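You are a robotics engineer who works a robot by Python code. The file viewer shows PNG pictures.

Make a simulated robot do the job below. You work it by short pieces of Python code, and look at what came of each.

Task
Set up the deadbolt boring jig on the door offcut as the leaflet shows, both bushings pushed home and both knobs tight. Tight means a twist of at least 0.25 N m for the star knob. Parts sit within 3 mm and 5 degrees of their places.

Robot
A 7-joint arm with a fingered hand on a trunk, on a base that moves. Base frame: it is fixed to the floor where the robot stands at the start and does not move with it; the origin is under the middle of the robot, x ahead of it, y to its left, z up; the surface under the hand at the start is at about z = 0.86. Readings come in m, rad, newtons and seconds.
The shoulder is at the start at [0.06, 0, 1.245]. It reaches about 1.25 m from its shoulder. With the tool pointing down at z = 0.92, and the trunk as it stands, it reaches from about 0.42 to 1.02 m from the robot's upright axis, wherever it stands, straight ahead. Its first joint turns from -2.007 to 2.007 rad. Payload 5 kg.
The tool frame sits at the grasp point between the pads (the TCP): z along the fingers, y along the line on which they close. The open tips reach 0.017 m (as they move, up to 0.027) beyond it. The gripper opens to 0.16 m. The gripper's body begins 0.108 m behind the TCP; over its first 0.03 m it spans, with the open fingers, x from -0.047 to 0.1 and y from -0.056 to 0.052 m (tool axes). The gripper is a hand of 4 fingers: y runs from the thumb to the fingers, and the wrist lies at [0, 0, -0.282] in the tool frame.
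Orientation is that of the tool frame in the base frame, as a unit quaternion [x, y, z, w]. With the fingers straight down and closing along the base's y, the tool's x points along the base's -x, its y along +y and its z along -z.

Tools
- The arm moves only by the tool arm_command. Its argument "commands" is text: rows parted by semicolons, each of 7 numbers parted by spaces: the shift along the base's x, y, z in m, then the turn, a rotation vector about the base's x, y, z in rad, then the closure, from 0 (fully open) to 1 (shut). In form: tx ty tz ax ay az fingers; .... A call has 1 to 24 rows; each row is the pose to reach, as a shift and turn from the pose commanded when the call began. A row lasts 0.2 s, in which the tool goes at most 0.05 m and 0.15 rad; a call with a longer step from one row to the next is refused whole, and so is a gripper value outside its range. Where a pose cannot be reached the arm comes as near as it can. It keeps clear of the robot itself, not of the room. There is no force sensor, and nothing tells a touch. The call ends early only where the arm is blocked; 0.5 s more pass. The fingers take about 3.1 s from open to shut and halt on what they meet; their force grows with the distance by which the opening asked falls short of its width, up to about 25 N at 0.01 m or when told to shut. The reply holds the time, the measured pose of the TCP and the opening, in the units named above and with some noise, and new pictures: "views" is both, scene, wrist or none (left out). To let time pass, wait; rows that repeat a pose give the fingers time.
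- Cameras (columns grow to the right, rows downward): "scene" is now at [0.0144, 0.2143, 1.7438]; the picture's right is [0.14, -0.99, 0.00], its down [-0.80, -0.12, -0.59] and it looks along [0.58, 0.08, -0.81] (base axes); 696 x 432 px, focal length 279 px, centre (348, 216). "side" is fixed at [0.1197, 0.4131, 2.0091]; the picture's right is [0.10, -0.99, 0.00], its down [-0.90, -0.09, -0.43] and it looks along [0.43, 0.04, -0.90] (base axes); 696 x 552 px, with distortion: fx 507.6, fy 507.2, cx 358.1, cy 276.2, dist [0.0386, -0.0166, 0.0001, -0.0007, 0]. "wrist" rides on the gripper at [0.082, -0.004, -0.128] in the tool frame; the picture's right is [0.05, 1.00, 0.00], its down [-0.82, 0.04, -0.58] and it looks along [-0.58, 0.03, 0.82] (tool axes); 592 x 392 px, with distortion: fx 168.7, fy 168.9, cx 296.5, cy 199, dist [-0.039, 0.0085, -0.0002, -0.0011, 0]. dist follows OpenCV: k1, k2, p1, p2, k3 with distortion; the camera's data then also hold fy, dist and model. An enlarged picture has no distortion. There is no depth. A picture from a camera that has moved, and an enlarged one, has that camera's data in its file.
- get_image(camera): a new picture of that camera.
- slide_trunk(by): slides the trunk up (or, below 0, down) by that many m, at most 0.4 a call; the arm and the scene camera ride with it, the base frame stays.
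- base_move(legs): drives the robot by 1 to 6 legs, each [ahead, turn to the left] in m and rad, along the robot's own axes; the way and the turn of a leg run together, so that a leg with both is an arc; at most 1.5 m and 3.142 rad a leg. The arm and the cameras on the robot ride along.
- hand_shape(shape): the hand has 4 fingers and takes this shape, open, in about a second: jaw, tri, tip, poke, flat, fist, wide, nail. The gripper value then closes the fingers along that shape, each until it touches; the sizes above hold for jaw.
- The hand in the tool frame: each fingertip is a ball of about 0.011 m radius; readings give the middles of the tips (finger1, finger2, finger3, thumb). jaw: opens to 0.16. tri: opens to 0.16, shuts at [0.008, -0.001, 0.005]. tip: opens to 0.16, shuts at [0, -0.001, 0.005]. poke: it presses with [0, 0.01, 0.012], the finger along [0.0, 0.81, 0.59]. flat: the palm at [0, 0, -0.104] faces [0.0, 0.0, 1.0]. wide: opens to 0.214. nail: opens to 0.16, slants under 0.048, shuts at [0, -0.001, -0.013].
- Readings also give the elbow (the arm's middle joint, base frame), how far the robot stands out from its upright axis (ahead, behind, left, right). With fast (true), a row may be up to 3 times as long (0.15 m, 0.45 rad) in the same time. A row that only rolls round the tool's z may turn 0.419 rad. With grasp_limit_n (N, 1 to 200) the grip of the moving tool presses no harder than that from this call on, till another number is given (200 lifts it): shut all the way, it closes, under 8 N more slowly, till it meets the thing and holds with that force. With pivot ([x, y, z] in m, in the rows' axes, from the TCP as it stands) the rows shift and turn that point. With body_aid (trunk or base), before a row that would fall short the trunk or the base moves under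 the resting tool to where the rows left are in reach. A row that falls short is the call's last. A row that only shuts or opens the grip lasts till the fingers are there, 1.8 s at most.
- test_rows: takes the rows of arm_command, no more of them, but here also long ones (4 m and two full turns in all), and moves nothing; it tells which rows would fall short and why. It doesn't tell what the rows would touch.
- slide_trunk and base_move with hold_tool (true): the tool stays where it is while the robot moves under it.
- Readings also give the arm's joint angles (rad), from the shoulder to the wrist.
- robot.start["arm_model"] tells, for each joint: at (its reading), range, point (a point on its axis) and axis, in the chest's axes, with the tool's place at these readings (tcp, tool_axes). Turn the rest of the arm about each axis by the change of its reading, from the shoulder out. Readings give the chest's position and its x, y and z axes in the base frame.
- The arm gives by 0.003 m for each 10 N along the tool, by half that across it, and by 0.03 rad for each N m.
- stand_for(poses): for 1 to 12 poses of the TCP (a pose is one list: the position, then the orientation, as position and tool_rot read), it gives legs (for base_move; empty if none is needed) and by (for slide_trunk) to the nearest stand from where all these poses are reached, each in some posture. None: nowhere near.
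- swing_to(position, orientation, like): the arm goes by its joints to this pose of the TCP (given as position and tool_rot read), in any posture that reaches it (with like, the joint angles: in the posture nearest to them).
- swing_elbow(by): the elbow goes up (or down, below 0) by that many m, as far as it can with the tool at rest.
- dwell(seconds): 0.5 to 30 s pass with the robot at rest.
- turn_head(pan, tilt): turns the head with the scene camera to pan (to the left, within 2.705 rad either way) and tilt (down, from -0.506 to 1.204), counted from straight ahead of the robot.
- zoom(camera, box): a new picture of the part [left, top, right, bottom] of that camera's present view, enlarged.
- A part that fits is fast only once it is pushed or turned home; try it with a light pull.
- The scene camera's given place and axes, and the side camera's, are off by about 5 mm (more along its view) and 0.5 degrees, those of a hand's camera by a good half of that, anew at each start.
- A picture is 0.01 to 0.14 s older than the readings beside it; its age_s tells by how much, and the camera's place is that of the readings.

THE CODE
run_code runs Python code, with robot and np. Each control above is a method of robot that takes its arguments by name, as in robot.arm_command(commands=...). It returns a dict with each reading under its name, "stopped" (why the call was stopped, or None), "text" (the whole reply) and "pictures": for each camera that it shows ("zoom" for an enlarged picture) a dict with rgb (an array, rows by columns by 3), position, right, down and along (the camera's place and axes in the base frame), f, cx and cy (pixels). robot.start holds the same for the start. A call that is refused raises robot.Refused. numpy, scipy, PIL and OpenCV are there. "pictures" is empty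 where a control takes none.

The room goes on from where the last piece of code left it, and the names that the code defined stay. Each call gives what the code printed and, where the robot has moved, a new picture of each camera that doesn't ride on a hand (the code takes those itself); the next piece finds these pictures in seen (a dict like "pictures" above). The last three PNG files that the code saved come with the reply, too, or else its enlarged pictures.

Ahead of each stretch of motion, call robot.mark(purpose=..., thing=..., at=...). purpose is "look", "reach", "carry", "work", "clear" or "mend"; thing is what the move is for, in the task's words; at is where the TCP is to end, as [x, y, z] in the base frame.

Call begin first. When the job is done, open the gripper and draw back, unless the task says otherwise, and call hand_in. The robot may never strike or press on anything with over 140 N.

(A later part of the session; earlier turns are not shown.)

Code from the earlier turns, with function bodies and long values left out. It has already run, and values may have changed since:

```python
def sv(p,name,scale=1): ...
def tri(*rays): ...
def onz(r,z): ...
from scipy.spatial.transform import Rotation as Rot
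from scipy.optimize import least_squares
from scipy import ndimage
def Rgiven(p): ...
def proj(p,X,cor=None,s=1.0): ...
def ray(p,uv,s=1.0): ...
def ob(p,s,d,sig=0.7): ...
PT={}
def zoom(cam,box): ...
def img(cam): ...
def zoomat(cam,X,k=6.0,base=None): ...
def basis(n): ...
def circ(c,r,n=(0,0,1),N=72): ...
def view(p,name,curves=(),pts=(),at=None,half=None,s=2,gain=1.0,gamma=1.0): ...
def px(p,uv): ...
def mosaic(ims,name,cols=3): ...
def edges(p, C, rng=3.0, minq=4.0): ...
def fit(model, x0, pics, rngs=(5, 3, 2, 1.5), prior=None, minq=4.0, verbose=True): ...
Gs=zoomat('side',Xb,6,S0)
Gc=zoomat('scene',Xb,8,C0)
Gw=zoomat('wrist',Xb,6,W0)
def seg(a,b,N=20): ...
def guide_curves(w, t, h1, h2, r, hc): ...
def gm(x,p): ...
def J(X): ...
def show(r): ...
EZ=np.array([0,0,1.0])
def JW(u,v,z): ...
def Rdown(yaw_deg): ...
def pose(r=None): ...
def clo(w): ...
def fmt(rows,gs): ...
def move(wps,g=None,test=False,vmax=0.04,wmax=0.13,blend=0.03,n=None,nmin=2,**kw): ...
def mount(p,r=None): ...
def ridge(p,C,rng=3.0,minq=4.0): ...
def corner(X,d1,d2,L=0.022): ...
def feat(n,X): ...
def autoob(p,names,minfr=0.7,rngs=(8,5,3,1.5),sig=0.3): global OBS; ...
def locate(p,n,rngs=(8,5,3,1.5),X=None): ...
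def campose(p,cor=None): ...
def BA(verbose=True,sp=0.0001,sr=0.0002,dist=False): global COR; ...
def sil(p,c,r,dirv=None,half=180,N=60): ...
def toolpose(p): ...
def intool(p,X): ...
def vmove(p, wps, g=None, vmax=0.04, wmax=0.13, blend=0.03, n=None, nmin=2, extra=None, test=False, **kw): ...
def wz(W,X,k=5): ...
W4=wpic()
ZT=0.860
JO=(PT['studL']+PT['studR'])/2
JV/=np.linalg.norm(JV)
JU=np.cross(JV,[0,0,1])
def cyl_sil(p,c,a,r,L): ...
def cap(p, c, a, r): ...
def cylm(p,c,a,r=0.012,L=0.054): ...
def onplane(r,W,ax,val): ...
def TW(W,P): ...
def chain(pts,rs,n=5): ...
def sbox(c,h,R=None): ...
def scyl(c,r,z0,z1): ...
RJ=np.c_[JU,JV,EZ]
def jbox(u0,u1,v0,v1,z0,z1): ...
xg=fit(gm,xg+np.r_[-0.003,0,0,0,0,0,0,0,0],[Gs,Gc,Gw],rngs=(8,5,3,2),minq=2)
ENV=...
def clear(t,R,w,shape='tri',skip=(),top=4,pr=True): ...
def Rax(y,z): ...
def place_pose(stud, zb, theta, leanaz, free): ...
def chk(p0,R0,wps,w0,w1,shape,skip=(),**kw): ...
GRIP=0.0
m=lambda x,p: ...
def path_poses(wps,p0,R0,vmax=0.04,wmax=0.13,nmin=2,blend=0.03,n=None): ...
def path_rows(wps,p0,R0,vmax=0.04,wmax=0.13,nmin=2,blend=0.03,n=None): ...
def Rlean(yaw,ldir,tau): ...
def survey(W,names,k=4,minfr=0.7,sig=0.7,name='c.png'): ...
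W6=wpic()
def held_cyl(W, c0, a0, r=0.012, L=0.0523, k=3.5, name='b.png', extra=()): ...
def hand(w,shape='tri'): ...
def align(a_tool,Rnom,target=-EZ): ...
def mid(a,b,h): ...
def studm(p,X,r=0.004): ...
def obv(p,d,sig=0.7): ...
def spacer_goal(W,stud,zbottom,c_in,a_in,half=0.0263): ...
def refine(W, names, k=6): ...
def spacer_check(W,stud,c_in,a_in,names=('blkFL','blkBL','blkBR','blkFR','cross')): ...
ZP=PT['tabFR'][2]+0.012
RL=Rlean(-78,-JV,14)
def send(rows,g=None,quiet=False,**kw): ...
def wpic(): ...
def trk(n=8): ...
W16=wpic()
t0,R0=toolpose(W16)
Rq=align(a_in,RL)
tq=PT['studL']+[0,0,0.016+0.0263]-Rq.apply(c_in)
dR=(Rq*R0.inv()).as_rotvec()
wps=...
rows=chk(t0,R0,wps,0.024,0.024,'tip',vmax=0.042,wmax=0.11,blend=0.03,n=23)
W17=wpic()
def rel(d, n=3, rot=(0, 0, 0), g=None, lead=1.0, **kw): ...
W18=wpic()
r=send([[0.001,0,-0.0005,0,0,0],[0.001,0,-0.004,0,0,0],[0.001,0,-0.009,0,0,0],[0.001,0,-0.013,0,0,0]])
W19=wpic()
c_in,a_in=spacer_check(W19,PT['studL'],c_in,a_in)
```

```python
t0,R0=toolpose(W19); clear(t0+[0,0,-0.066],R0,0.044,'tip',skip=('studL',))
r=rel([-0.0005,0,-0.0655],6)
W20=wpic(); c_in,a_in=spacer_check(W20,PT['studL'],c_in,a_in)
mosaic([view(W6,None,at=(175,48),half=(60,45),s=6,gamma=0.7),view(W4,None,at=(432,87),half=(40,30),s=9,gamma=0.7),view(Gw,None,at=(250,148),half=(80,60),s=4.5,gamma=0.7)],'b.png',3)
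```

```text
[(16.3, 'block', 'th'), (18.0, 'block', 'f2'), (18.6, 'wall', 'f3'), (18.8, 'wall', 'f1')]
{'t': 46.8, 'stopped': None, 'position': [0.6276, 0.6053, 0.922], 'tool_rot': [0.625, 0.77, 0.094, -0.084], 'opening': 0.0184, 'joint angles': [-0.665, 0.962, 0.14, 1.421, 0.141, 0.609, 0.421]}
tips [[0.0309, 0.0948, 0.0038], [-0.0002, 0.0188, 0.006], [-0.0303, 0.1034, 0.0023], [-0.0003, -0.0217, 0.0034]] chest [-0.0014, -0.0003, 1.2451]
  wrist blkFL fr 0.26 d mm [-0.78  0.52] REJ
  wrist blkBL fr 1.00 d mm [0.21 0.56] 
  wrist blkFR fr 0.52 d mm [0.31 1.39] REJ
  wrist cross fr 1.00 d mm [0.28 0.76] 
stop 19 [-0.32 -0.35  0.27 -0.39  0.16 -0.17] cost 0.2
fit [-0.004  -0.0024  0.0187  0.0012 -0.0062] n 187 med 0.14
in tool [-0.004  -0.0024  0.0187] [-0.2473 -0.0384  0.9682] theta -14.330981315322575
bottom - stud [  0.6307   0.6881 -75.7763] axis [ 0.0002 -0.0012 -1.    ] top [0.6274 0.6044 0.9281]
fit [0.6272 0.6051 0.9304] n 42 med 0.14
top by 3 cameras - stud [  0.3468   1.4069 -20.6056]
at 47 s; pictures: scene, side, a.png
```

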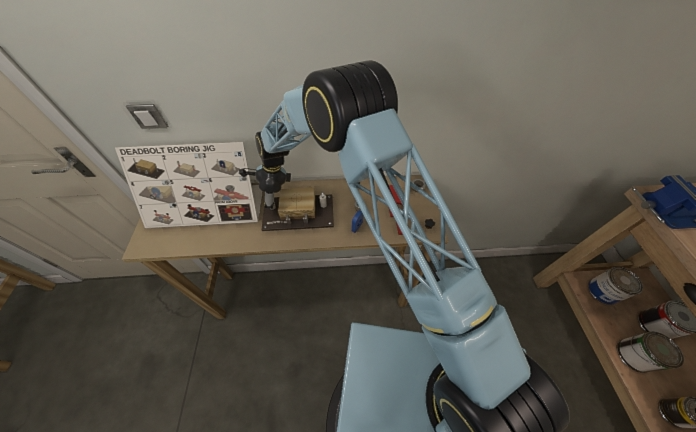

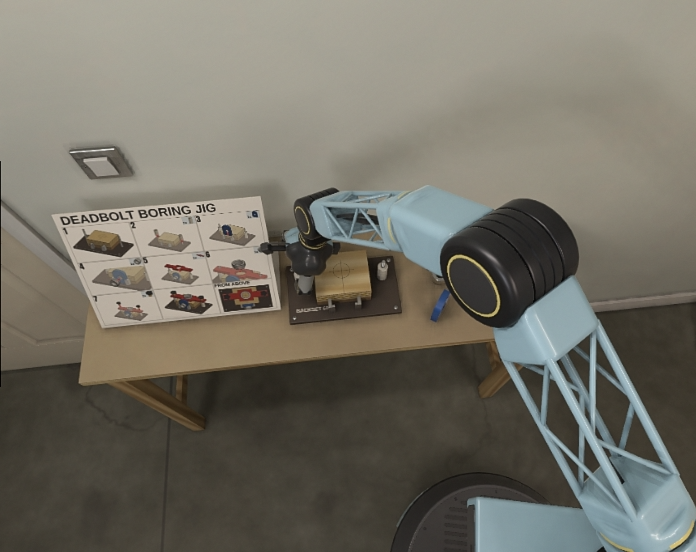

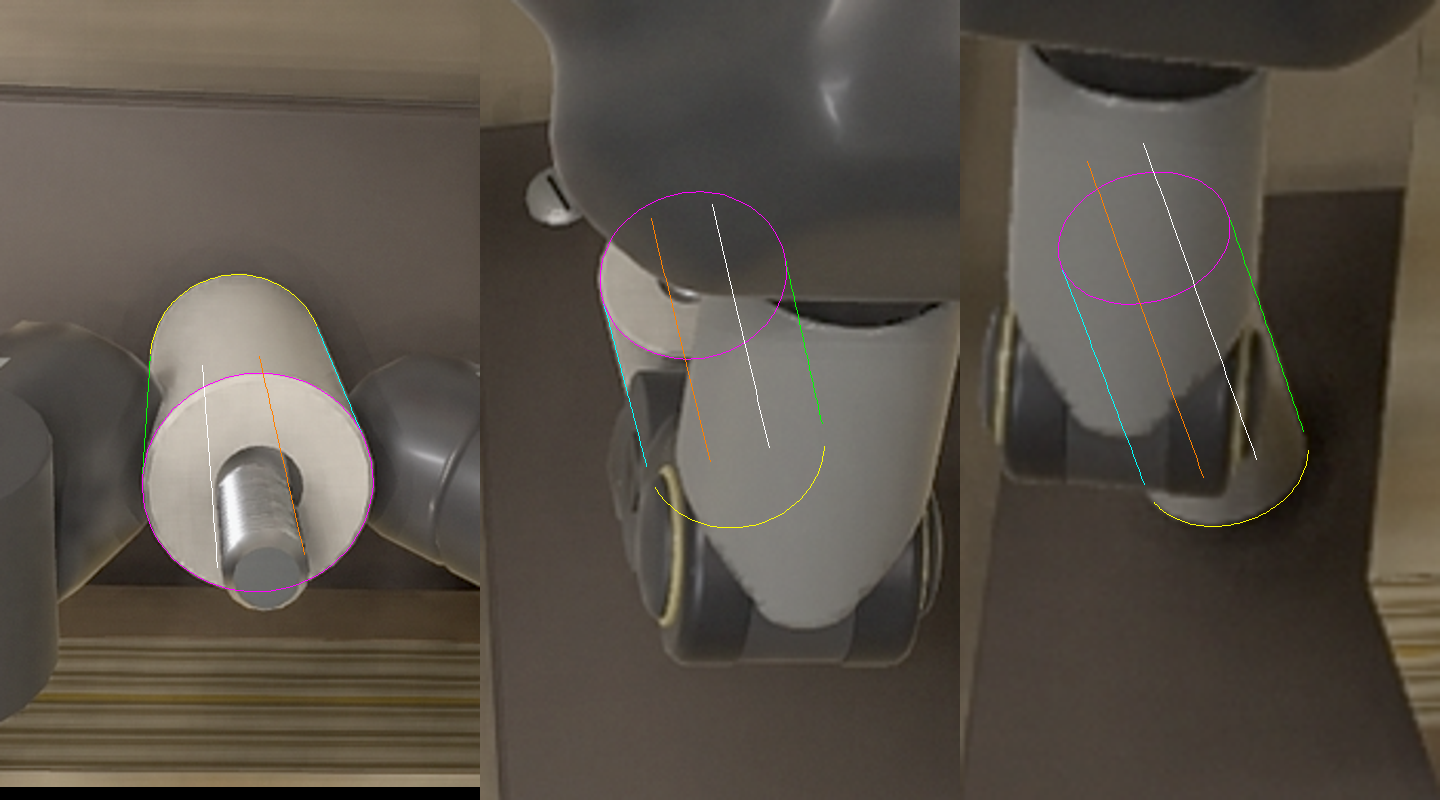

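```python
mosaic([view(W6,None,at=(175,48),half=(60,45),s=4,gamma=0.7),view(W4,None,at=(432,87),half=(40,30),s=6,gamma=0.7),view(Gw,None,at=(250,148),half=(80,60),s=3,gamma=0.7)],'g.png',3)
ENV['spL']=scyl(PT['studL'],0.012,ZP,ZP+0.053)
S0=img('side'); C0=img('scene'); Xb=np.array([0.6,0.27,0.9]); zs=zoomat('side',Xb,6,S0); zc=zoomat('scene',Xb,6,C0)
xg=fit(gm,xg,[Gs,Gc,Gw],rngs=(5,3,2),minq=2)
fit(lambda x,p:gm(np.r_[x,xg[3:]],p),xg[:3],[zs,zc],rngs=(5,3,2),minq=2)
```

```text
fit [ 0.5941  0.265  -0.4158  0.0592  0.0155  0.0642  0.0204  0.0154  0.0356] n 644 med 0.32
fit [ 0.5938  0.265  -0.4161] n 400 med 0.24
at 47 s; pictures: g.png
```

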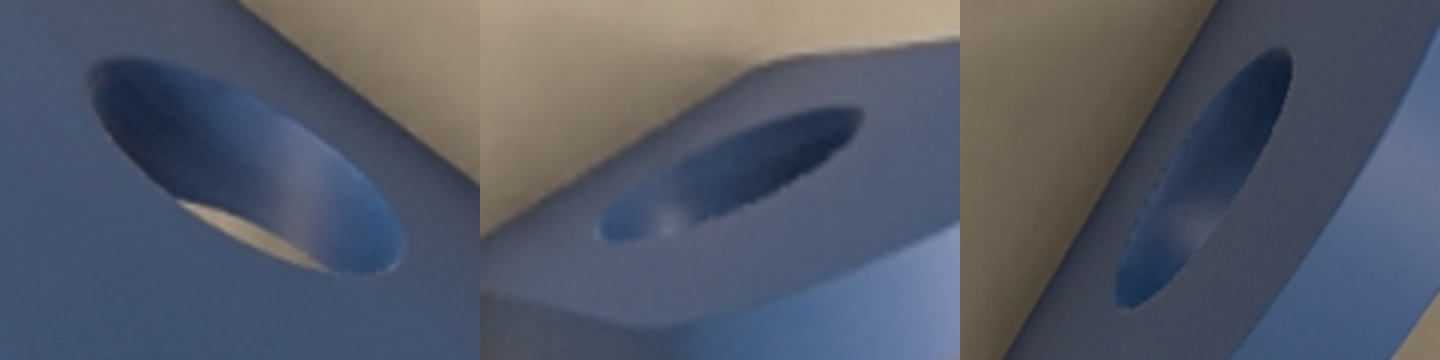

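```python
GH=xg[5]+xg[6]; Rp=Rdown(np.degrees(xg[2])); tp=np.array([xg[0],xg[1],ZT+GH-0.013])-Rp.apply([0,-0.001,0.005]); pre=tp+[0,0,0.036]
clear(tp,Rp,0.036,'tip',skip=('guide',))
t0,R0=toolpose(W20); dR=(Rp*R0.inv()).as_rotvec()
wps=[(t0+[0,0,0.07],R0),(t0*0.6+pre*0.4+[-0.005,0,0.075],Rot.from_rotvec(dR*0.25)*R0),(pre+[0,0,0.025],Rp),(pre,Rp)]
rows=chk(t0,R0,wps,0.044,0.04,'tip',vmax=0.04,wmax=0.11,blend=0.025,skip=('spL',))
robot.mark(purpose='clear',thing='second spacer',at=(t0+[0,0,0.07]).tolist())
r=send([np.zeros(6)],clo(0.044),quiet=True)
robot.mark(purpose='reach',thing='blue edge guide',at=tp.tolist())
r=send(rows,[clo(0.044)]*6+[clo(0.038)]*(len(rows)-6))
W21=wpic(); sv(W21,'a.png',2); print(toolpose(W21)[0]-pre); trk(3)
```

```text
[(25.6, 'studR', 'f3'), (28.6, 'spR', 'f3'), (36.6, 'block', 'f1'), (39.4, 'spR', 'f1')]
15 rows; least clearance [(13.8, 'studL', 'th', 1), (15.7, 'studL', 'th', 0), (20.0, 'guide', 'th', 14)]
{'t': 52.0, 'stopped': None, 'position': [0.5926, 0.2679, 0.9714], 'tool_rot': [0.205, 0.979, 0.001, 0.0], 'opening': 0.0386, 'joint angles': [-0.288, 0.623, 0.218, 1.993, -0.241, 0.546, -0.485]}
tips [[0.0297, 0.1233, -0.0131], [-0.0001, 0.0299, 0.0069], [-0.0299, 0.1252, -0.0153], [-0.0004, -0.0321, 0.0043]] chest [0.0009, -0.0004, 1.2436]
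[-0.0009 -0.0007 -0.0029]
18 true-cmd [-1.3 -3.2 -0.7] read-true [-1.3  2.2  1.2] rot [-0.2  2.3 -1.8]
19 true-cmd [-0.5 -2.   0.4] read-true [-1.6  1.3  1.2] rot [-2.   4.1 -4.4]
20 true-cmd [-1.4 -2.7 -2.6] read-true [-1.1  2.6  1.7] rot [-0.1 -0.6  0.1]
at 52 s; pictures: scene, side, a.png
```

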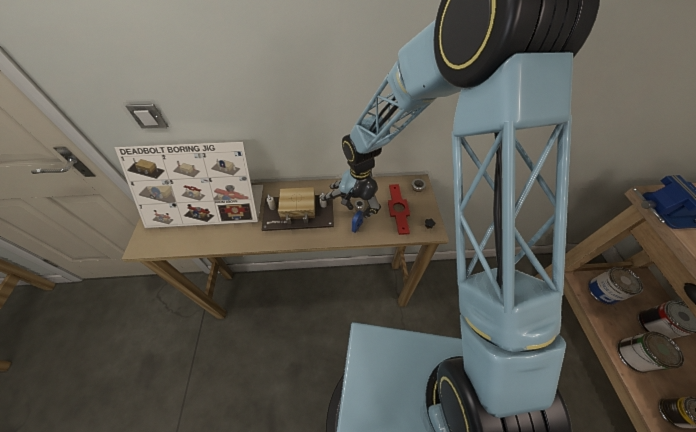

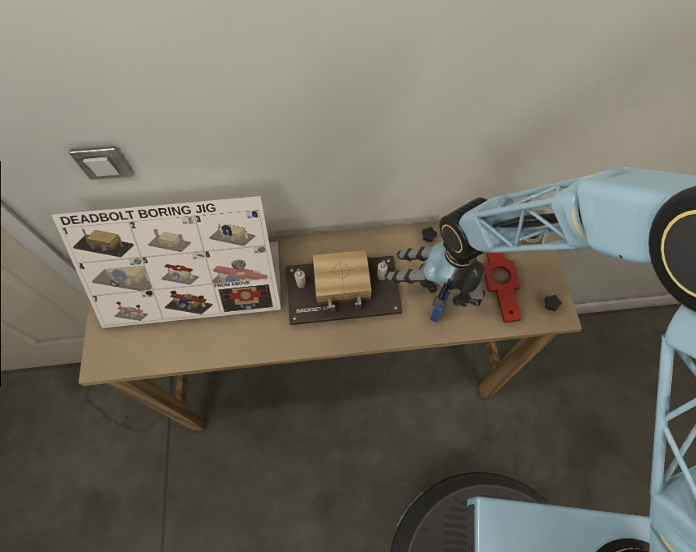

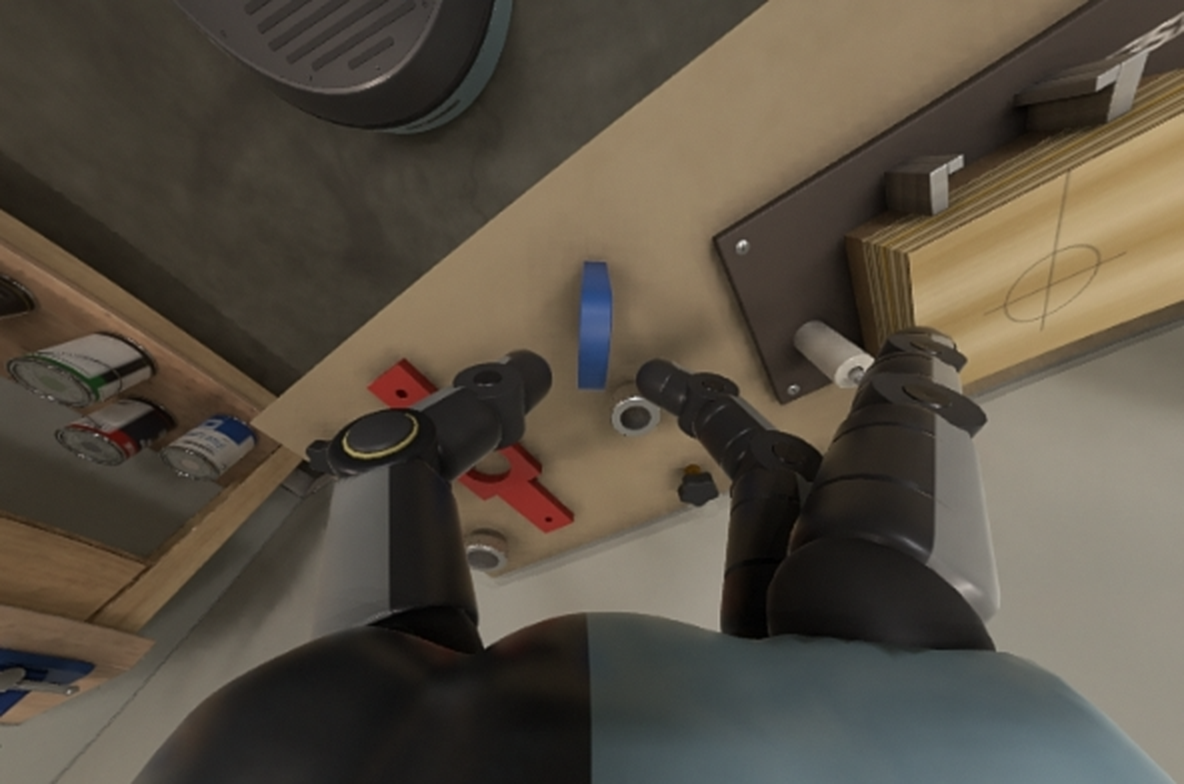

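```python
def unocc(p,C,W=None,w=0.03,shape='tip',env=()):
    o,_=campose(p); D=C-o; Ln=np.linalg.norm(D,axis=1); U=D/Ln[:,None]; ok=np.ones(len(C),bool)
    if W is not None:
        S,L=hand(w,shape); keep=(L!='cam') if p['cam']=='wrist' else np.ones(len(L),bool); S=S[keep]; t,R=toolpose(W); P=t+R.apply(S[:,:3])-o
        al=U@P.T; d2=(P*P).sum(1)[None]-al**2; ok&=~((d2<(S[:,3]+0.001)**2)&(al<Ln[:,None])&(al>0)).any(1)
    for k in env:
        for s in np.arange(0.002,0.12,0.002): ok&=ENV[k](C-U*s)>0.0002
    return ok
def fit2(model,x0,pics,rngs=(5,3,2,1.5),prior=None,minq=2.5,occ=None,verbose=True,xi=None):
    # model(x,p)-> list of (polyline,mask)
    x=np.array(x0,float); xi=x.copy() if xi is None else np.array(xi,float)
    for rg in rngs:
        E=[]
        for p in pics:
            e=[]
            for C,mk in model(x,p):
                q,n,ok=edges(p,C,rg*p.get('rs',1),minq); ok=ok&mk
                if occ and ok.any(): ok&=occ(p,C)
                e.append((q,n,ok))
            E.append(e)
        def f(x):
            r=[]
            for p,e in zip(pics,E):
                M=model(x,p); A=np.concatenate([C[ok] for (C,_),(q,n,ok) in zip(M,e)])
                if len(A): r.append(((proj(p,A)-np.concatenate([q[ok] for q,n,ok in e]))*np.concatenate([n[ok] for q,n,ok in e])).sum(1))
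            if prior is not None: r.append((x-xi)/np.array(prior))
            return np.concatenate(r)
        s=least_squares(f,x,x_scale=0.001,loss='cauchy',f_scale=0.6); x=s.x
    if verbose: print('fit',x,'n',[int(sum(e_[2].sum() for e_ in e)) for e in E],'med',round(float(np.median(abs(s.fun))),2))
    return x
def shown(M,p=None,occ=None):
    out=[]
    for C,mk in M:
        if occ: mk=mk&occ(p,C)
        lab,n=ndimage.label(mk)
        out+=[C[lab==i] for i in range(1,n+1) if (lab==i).sum()>1]
    return out
GD=xg[3:9].copy()
def guideM(p,c,R,dims=None):
    w,t,h1,h2,r,hc=GD if dims is None else dims; o=R.inv().apply(campose(p)[0]-c); out=[]
    th=np.linspace(0.03,np.pi-0.03,60)
    def add(C,n1,n2):
        v=o-C; v/=np.linalg.norm(v,axis=1)[:,None]; a=(v*n1).sum(1); b=(v*n2).sum(1); out.append((c+R.apply(C),(a>0.03)|(b>0.03)))
    for sg in(-1,1):
        y=sg*t/2; ny=np.array([0,sg,0])
        nn=np.c_[np.cos(th)/(w/2),0*th,np.sin(th)/h2]; nn/=np.linalg.norm(nn,axis=1)[:,None]
        add(np.c_[w/2*np.cos(th),y+0*th,h1+h2*np.sin(th)],ny,nn)
        for sx in(-1,1): add(seg([sx*w/2,y,0.004],[sx*w/2,y,h1],30),ny,np.array([sx,0,0]))
        add(seg([-w/2+.003,y,0],[w/2-.003,y,0],30),ny,ny); add(circ([0,y,hc],r,(0,1,0)),ny,ny)
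    for sx in(-1,1): add(seg([sx*w/2,-t/2+.002,0.001],[sx*w/2,t/2-.002,0.001],10),np.array([sx,0,0]),np.array([sx,0,0]))
    return out
survey(W21,['blkFR','cross','bushS','hole2','hole1'],k=6,sig=0.5,name=None)
z=wz(W21,[xg[0],xg[1],0.92],4)
gmod=lambda x,p:guideM(p,x[:3],Rot.from_euler('z',x[3]))
xq=fit2(gmod,[xg[0],xg[1],ZT,xg[2]],[z],rngs=(12,8,5,3,2),prior=[.003,.003,.001,.02]); view(z,'a.png',shown(gmod(xq,z)),s=2,gamma=0.7)
zp=wz(W21,JW(-0.07,-0.03,0.9),5); view(zp,'b.png',s=2.2,gamma=0.6)
zp2=wz(W21,JW(-0.07,0.03,0.9),5); view(zp2,'c.png',s=2.2,gamma=0.6)
```

```text
wrist blkFR fr 1.00 d mm [-0.8  -2.16] 
  wrist cross fr 1.00 d mm [-0.94 -2.5 ] 
  wrist bushS fr 1.00 d mm [-1.17 -0.91] 
  wrist hole2 fr 1.00 d mm [-0.47  0.36] 
  wrist hole1 fr 1.00 d mm [-2.08  0.06] 
fit [ 0.5938  0.2639  0.8598 -0.4153] n [166] med 0.34
at 52 s; pictures: a.png, b.png, c.png
```

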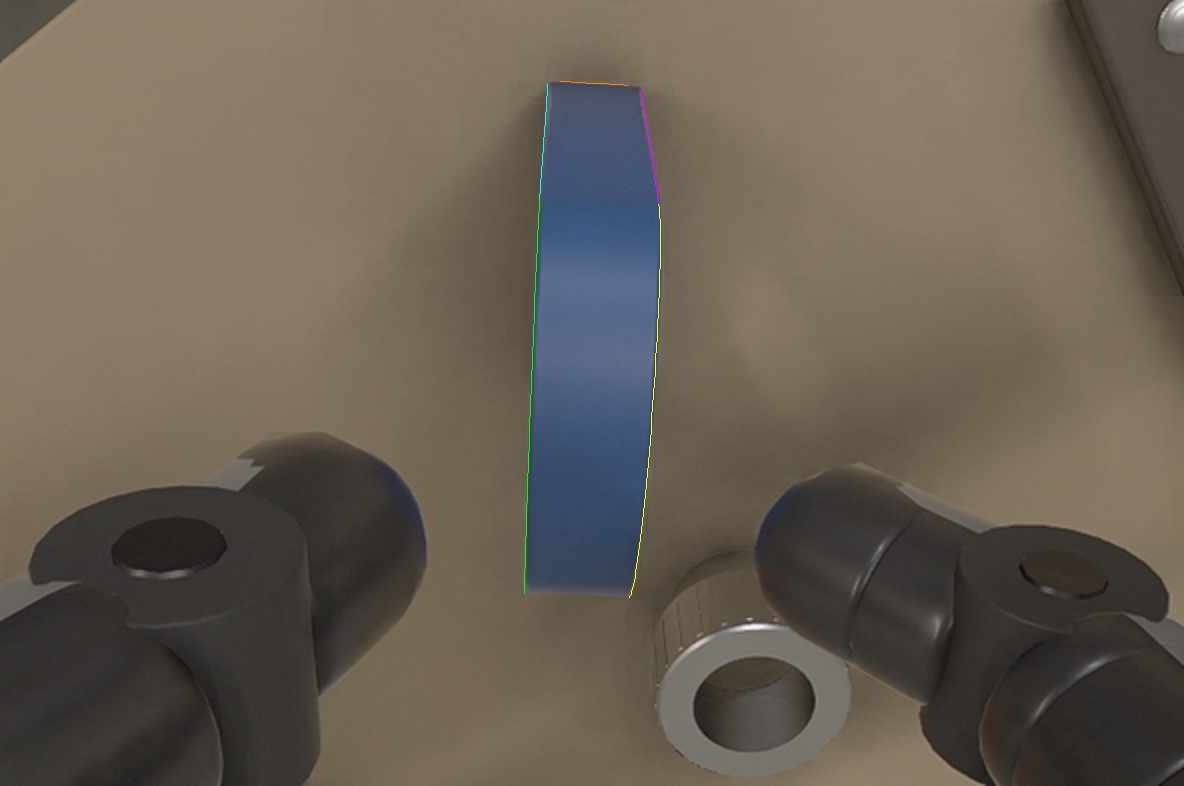

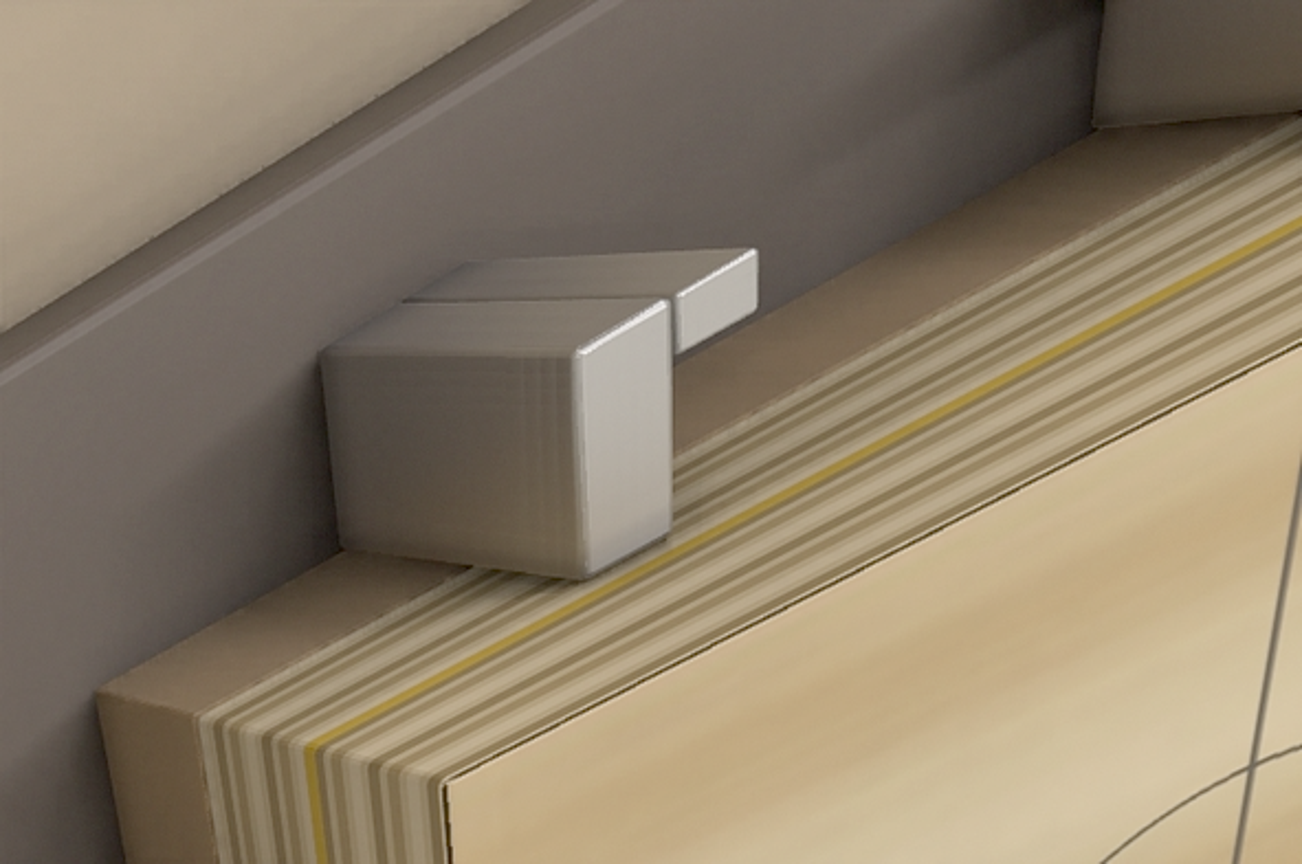

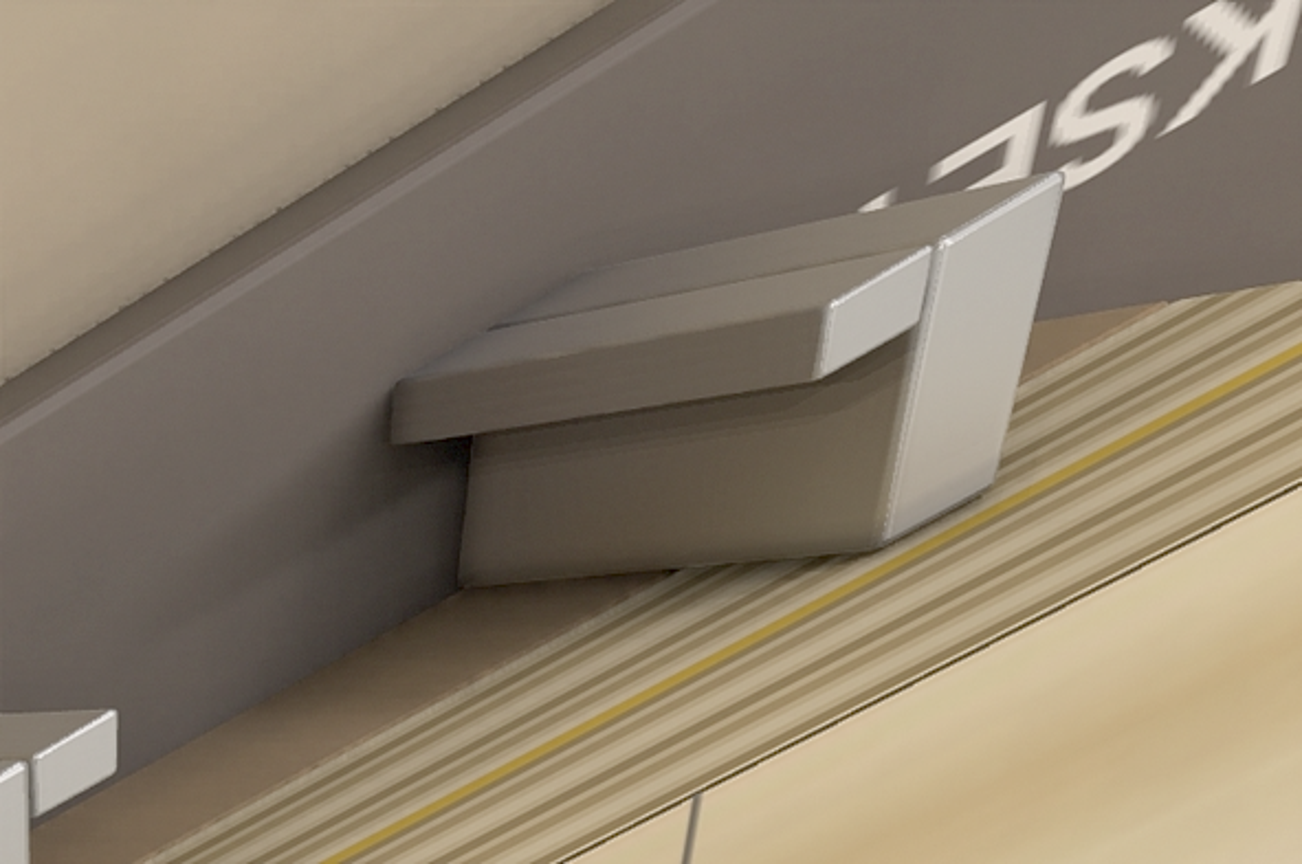

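```python
obv(zp,{'pRfo':(577,352),'pRbo':(587,578),'pRli':(759,311)},1.0); obv(zp2,{'pLfo':(1065,173),'pLbo':(997,483),'pLli':(818,379)},1.0)
BA(False,0.001,0.002,True)
def setJ():
    global JO,JV,JU,RJ
    JO=(PT['studL']+PT['studR'])/2; JO[2]=0; JV=PT['studL']-PT['studR']; JV[2]=0; JV/=np.linalg.norm(JV); JU=np.cross(JV,[0,0,1]); RJ=np.c_[JU,JV,EZ]
setJ()
for k in sorted(PT):
    if k[0]=='p' or k[:3] in('blk','cro','stu','tab'): print(k,J(PT[k]))
zt=PT['pLfo'][2]; print(J(onz(ray(zp,px(zp,(672,535))),zt)),J(onz(ray(zp2,px(zp2,(882,545))),zt)),J(onz(ray(zp,px(zp,(674,352))),zt)))
print('plate',J(tri(ray(zp2,px(zp2,(458,588))),(JW(-0.06,0.0305,1),-EZ))[0]))
xq=fit2(gmod,xq,[z],rngs=(12,8,5,3,2),prior=[.003,.003,.001,.02])
Rp=Rdown(np.degrees(xq[3])); tp=xq[:3]+[0,0,GH-0.013]-Rp.apply([0,-0.0015,0.005])
r=vmove(W21,[(tp,Rp)],g=clo(0.032),vmax=0.012)
W22=wpic(); z=wz(W22,[xg[0],xg[1],0.92],3.5)
xq=fit2(gmod,xq,[z],rngs=(12,8,5,3,2),prior=[.003,.003,.001,.02]); view(z,'a.png',shown(gmod(xq,z)),s=2,gamma=0.7); print(intool(z,xq[:3]+[0,0,GH-0.013])); trk(3)
```

```text
cost 35.8 studs 0.19993815424606126 holes 0.19998760511589792 tab z 0.8597820899122766 sp1 [0.6736 0.198  0.9134]
   wrist [-1.02 -0.62 -0.24  3.94  3.18 -0.48] [0.5 0.5 0.6 0.9 0.9 1.2]
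   0 [-0.92 -0.35  0.16  0.3   0.83  2.34] [0.6 0.5 0.4 1.  1.2 0.8]
   1 [ 0.58 -1.23 -0.7  -0.94 -0.19 -0.46] [0.6 0.6 0.4 1.  1.3 0.8]
   4 [ 0.05  0.07 -0.12 -0.33  0.33  0.13] [0.7 0.7 0.5 1.3 1.5 1.1]
   5 [ 0.57 -0.13  0.1  -0.13 -0.36  0.82] [0.5 0.6 0.6 1.8 2.  1.5]
   9 [-0.04 -0.47  0.32  0.82  0.55 -1.1 ] [0.5 0.5 0.6 1.5 1.5 1.2]
   10 [-0.34 -0.01 -1.37 -1.02  0.36 -0.2 ] [0.5 0.6 0.7 1.7 1.5 1.4]
   11 [ 0.22  1.02 -0.93  0.02 -0.1  -0.56] [0.5 0.6 0.7 1.7 1.5 1.5]
   12 [ 0.57  1.21 -0.36  1.25  0.2  -0.71] [0.4 0.5 0.5 1.2 1.2 1. ]
   13 [-0.57 -0.73  0.31 -0.14  0.33 -0.94] [0.6 0.5 0.4 1.2 1.3 0.9]
   16 [ 0.4   0.35  0.91 -0.86  0.2   1.74] [0.6 0.6 0.6 1.8 1.6 1.5]
   17 [-0.12 -0.26  0.17 -0.43  0.06  0.21] [0.6 0.5 0.6 1.7 1.6 1.4]
   18 [-0.11  0.09  0.43 -0.45  0.07  0.09] [0.5 0.5 0.6 1.7 1.6 1.4]
   19 [-0.34 -0.47 -0.16 -0.15  0.2  -0.19] [0.5 0.5 0.5 1.8 1.9 1.6]
   20 [ 0.03  1.1   0.97 -0.7   0.03 -0.52] [0.4 0.5 0.4 1.1 1.2 0.8]
blkBL [0.0496 0.0647 0.925 ]
blkBR [ 0.0495 -0.0644  0.9249]
blkFL [-0.0594  0.0649  0.9249]
blkFR [-0.0595 -0.0644  0.9249]
cross [-0.      0.      0.9252]
pLbo [-0.0607  0.0382  0.9052]
pLfo [-0.0826  0.038   0.9051]
pLli [-0.0776  0.0241  0.9051]
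pRbo [-0.0609 -0.0382  0.9052]
pRfo [-0.0827 -0.0382  0.9051]
pRli [-0.0774 -0.0241  0.9051]
studL [0.     0.1    0.9509]
studR [ 0.     -0.1     0.9509]
tabBR [ 0.1492 -0.5543  0.8598]
tabFR [-0.1851 -0.5545  0.8598]
[-0.0604 -0.0309  0.9051] [-0.0607  0.031   0.9051] [-0.0778 -0.0307  0.9051]
plate [-0.0602  0.0306  0.8726]
fit [ 0.594   0.2648  0.8608 -0.4143] n [168] med 0.44
{'t': 53.4, 'stopped': None, 'position': [0.5938, 0.2664, 0.9407], 'tool_rot': [0.206, 0.979, 0.001, 0.001], 'opening': 0.0332, 'joint angles': [-0.304, 0.675, 0.197, 1.991, -0.258, 0.494, -0.471]}
tips [[0.0299, 0.1215, -0.012], [0.0002, 0.0266, 0.0058], [-0.0299, 0.1252, -0.0153], [-0.0006, -0.029, 0.0036]] chest [0.0008, -0.0006, 1.2436]
fit [ 0.5948  0.2648  0.8594 -0.4145] n [166] med 0.39
[ 0.0006 -0.0009  0.0078]
19 true-cmd [-0.6 -2.   0.3] read-true [-1.6  1.5  1.3] rot [-1.9  4.3 -4.1]
20 true-cmd [-1.4 -1.5 -1.2] read-true [-1.1  1.7  0.3] rot [-1.  -0.5 -0.1]
21 true-cmd [-0.4 -2.3  0.2] read-true [-1.9  1.   1.9] rot [ 2.6 -2.1  2.2]
at 53 s; pictures: scene, side, a.png
```

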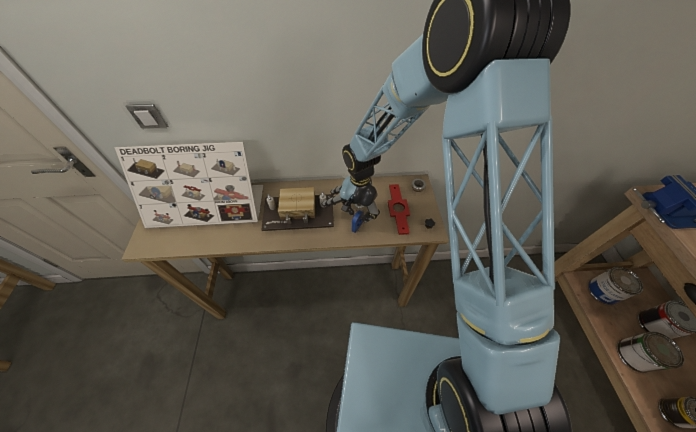

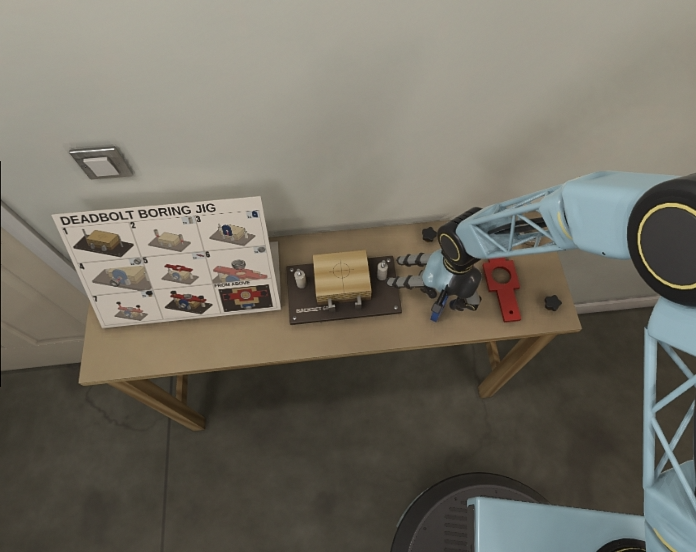

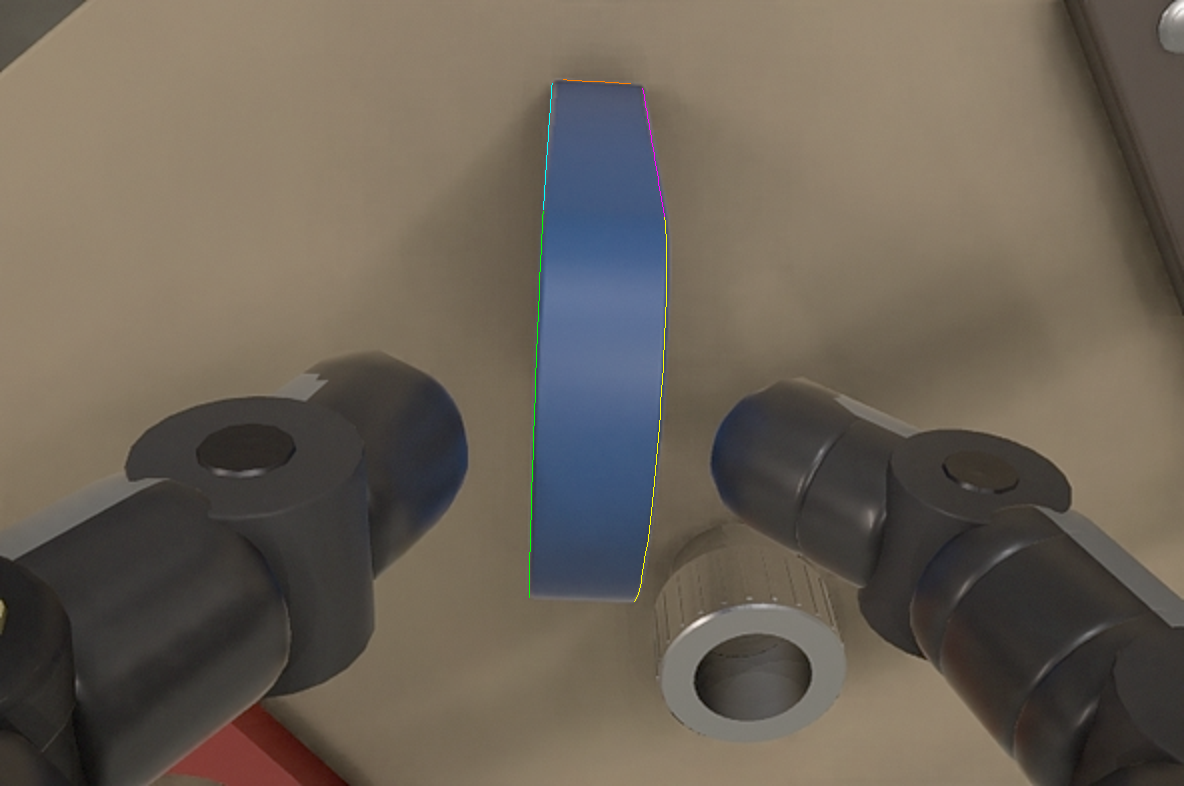

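```python
row=np.r_[0,0,-0.002,0,0,0]
r=send([row,row],[clo(0.026),clo(0.004)],grasp_limit_n=18)
W23=wpic()
def held(W,M,c0,R0_,pics,prior=(.004,.004,.004,.06,.06,.06),rngs=(12,8,5,3,2),w=0.02,shape='tip',env=(),name='a.png',minq=2.5,sc=None):
    # part pose (c0,R0_) in the tool frame -> refined
    t,R=toolpose(W); c=t+R.apply(c0); Rw=R*R0_
    mod=lambda x,p:M(p,c+x[:3],Rot.from_rotvec(x[3:])*Rw)
    occ=lambda p,C:unocc(p,C,W,w,shape,env)
    x=fit2(mod,np.zeros(6),pics,rngs=rngs,prior=prior,occ=occ,minq=minq)
    c=c+x[:3]; Rw=Rot.from_rotvec(x[3:])*Rw
    if name: mosaic([view(p,None,shown(mod(x,p),p,occ),s=sc or (1.3 if len(pics)>1 else 2),gamma=0.7) for p in pics],name,2)
    return R.inv().apply(c-t),R.inv()*Rw,c,Rw
t,R=toolpose(W22); gc=R.inv().apply(xq[:3]-t)+[0,0,-0.002]; gR=R.inv()*Rot.from_euler('z',xq[3])
z=wz(W23,[xg[0],xg[1],0.92],3.5)
gc,gR,c,Rw=held(W23,guideM,gc,gR,[z],prior=(.002,.002,.001,.03,.03,.03),name=None); print(gc,c,Rw.as_euler('xyz',degrees=True))
del ENV['guide']
JAZ=np.arctan2(JU[1],JU[0]); RG=Rot.from_euler('z',JAZ-np.pi/2)
def goal(c,Rw,gc,gR): R=Rw*gR.inv(); return np.array(c)-R.apply(gc),R
tq,Rq=goal(JW(-0.074,0,0.914),RG,gc,gR); t0,R0=toolpose(W23); dR=(Rq*R0.inv()).as_rotvec()
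robot.mark(purpose='carry',thing='blue edge guide',at=goal(JW(-0.0686,0,0.8726),RG,gc,gR)[0].tolist())
wps=[(t0+[0,0,0.045],R0),(goal(JW(-0.10,-0.10,0.925),RG,gc,gR)[0],Rot.from_rotvec(dR*0.8)*R0),(tq-0.012*JU+[0,0,0.006],Rq),(tq,Rq)]
rows=chk(t0,R0,wps,0.016,0.016,'tip',vmax=0.03,wmax=0.1,blend=0.02)
r=send(rows)
W24=wpic(); sv(W24,'b.png',2); refine(W24,['blkFL','blkBL','cross','blkFR','blkBR'])
Xm=JW(-0.07,0,0.945); z=wz(W24,Xm,3.2); zs=zoomat('side',Xm,6); zc=zoomat('scene',Xm,6)
gc,gR,c,Rw=held(W24,guideM,gc,gR,[z,zs,zc],env=('block','posts')); print(gc,J(c),(RG.inv()*Rw).as_rotvec(degrees=True)); trk(3)
```

```text
{'t': 55.3, 'stopped': None, 'position': [0.5929, 0.2678, 0.9382], 'tool_rot': [0.206, 0.979, 0.001, 0.001], 'opening': 0.0116, 'joint angles': [-0.305, 0.681, 0.195, 1.99, -0.26, 0.49, -0.468]}
tips [[0.0301, 0.1118, -0.0036], [0.0, 0.0154, 0.0057], [-0.0292, 0.1121, -0.0048], [0.0001, -0.0181, 0.0035]] chest [0.0009, -0.0005, 1.2436]
fit [ 0.     -0.0023  0.0002 -0.0273 -0.0094 -0.001 ] n [166] med 0.23
[-0.0004 -0.0033  0.0772] [0.5954 0.2639 0.8604] [ -1.2698  -1.1856 -23.8007]
15 rows; least clearance [(25.7, 'studR', 'f3', 0), (34.2, 'studR', 'f3', 10), (35.3, 'studR', 'f3', 9)]
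{'t': 59.5, 'stopped': None, 'position': [0.574, 0.4889, 0.99], 'tool_rot': [0.627, 0.779, 0.017, 0.0], 'opening': 0.0115, 'joint angles': [-0.763, 0.724, -0.007, 1.696, 0.017, 0.688, 0.529]}
tips [[0.0295, 0.0948, 0.0044], [0.0, 0.0154, 0.0057], [-0.0295, 0.0988, 0.0043], [0.0001, -0.0181, 0.0035]] chest [0.0009, -0.0004, 1.2436]
  wrist blkFL fr 1.00 d mm [-0.45  0.02] 
  wrist blkBL fr 1.00 d mm [-0.91  0.16] 
  wrist cross fr 1.00 d mm [-0.54  0.32] 
  wrist blkFR fr 0.94 d mm [0.57 0.55] 
  wrist blkBR fr 0.74 d mm [-0.23  0.35] 
stop 23 [ 0.34 -0.2   0.74  1.72  0.29 -2.74] cost 7.7
fit [0.0002 0.0001 0.     0.0216 0.0039 0.0024] n [129, 87, 208] med 0.36
[-0.0003 -0.0031  0.0772] [-0.0762 -0.0017  0.9123] [ 0.0598  1.4445 -0.0126]
21 true-cmd [-0.4 -2.3  0.2] read-true [-1.9  1.   1.9] rot [ 2.6 -2.1  2.2]
22 true-cmd [ 0.1 -0.8  1. ] read-true [-3.3  0.9  0.6] rot [ 1.3 -2.7  2.1]
23 true-cmd [-1.8 -3.3 -0.7] read-true [-1.4  2.2  0.4] rot [ 1.8 -2.3 -0.6]
at 60 s; pictures: scene, side, b.png, a.png
```

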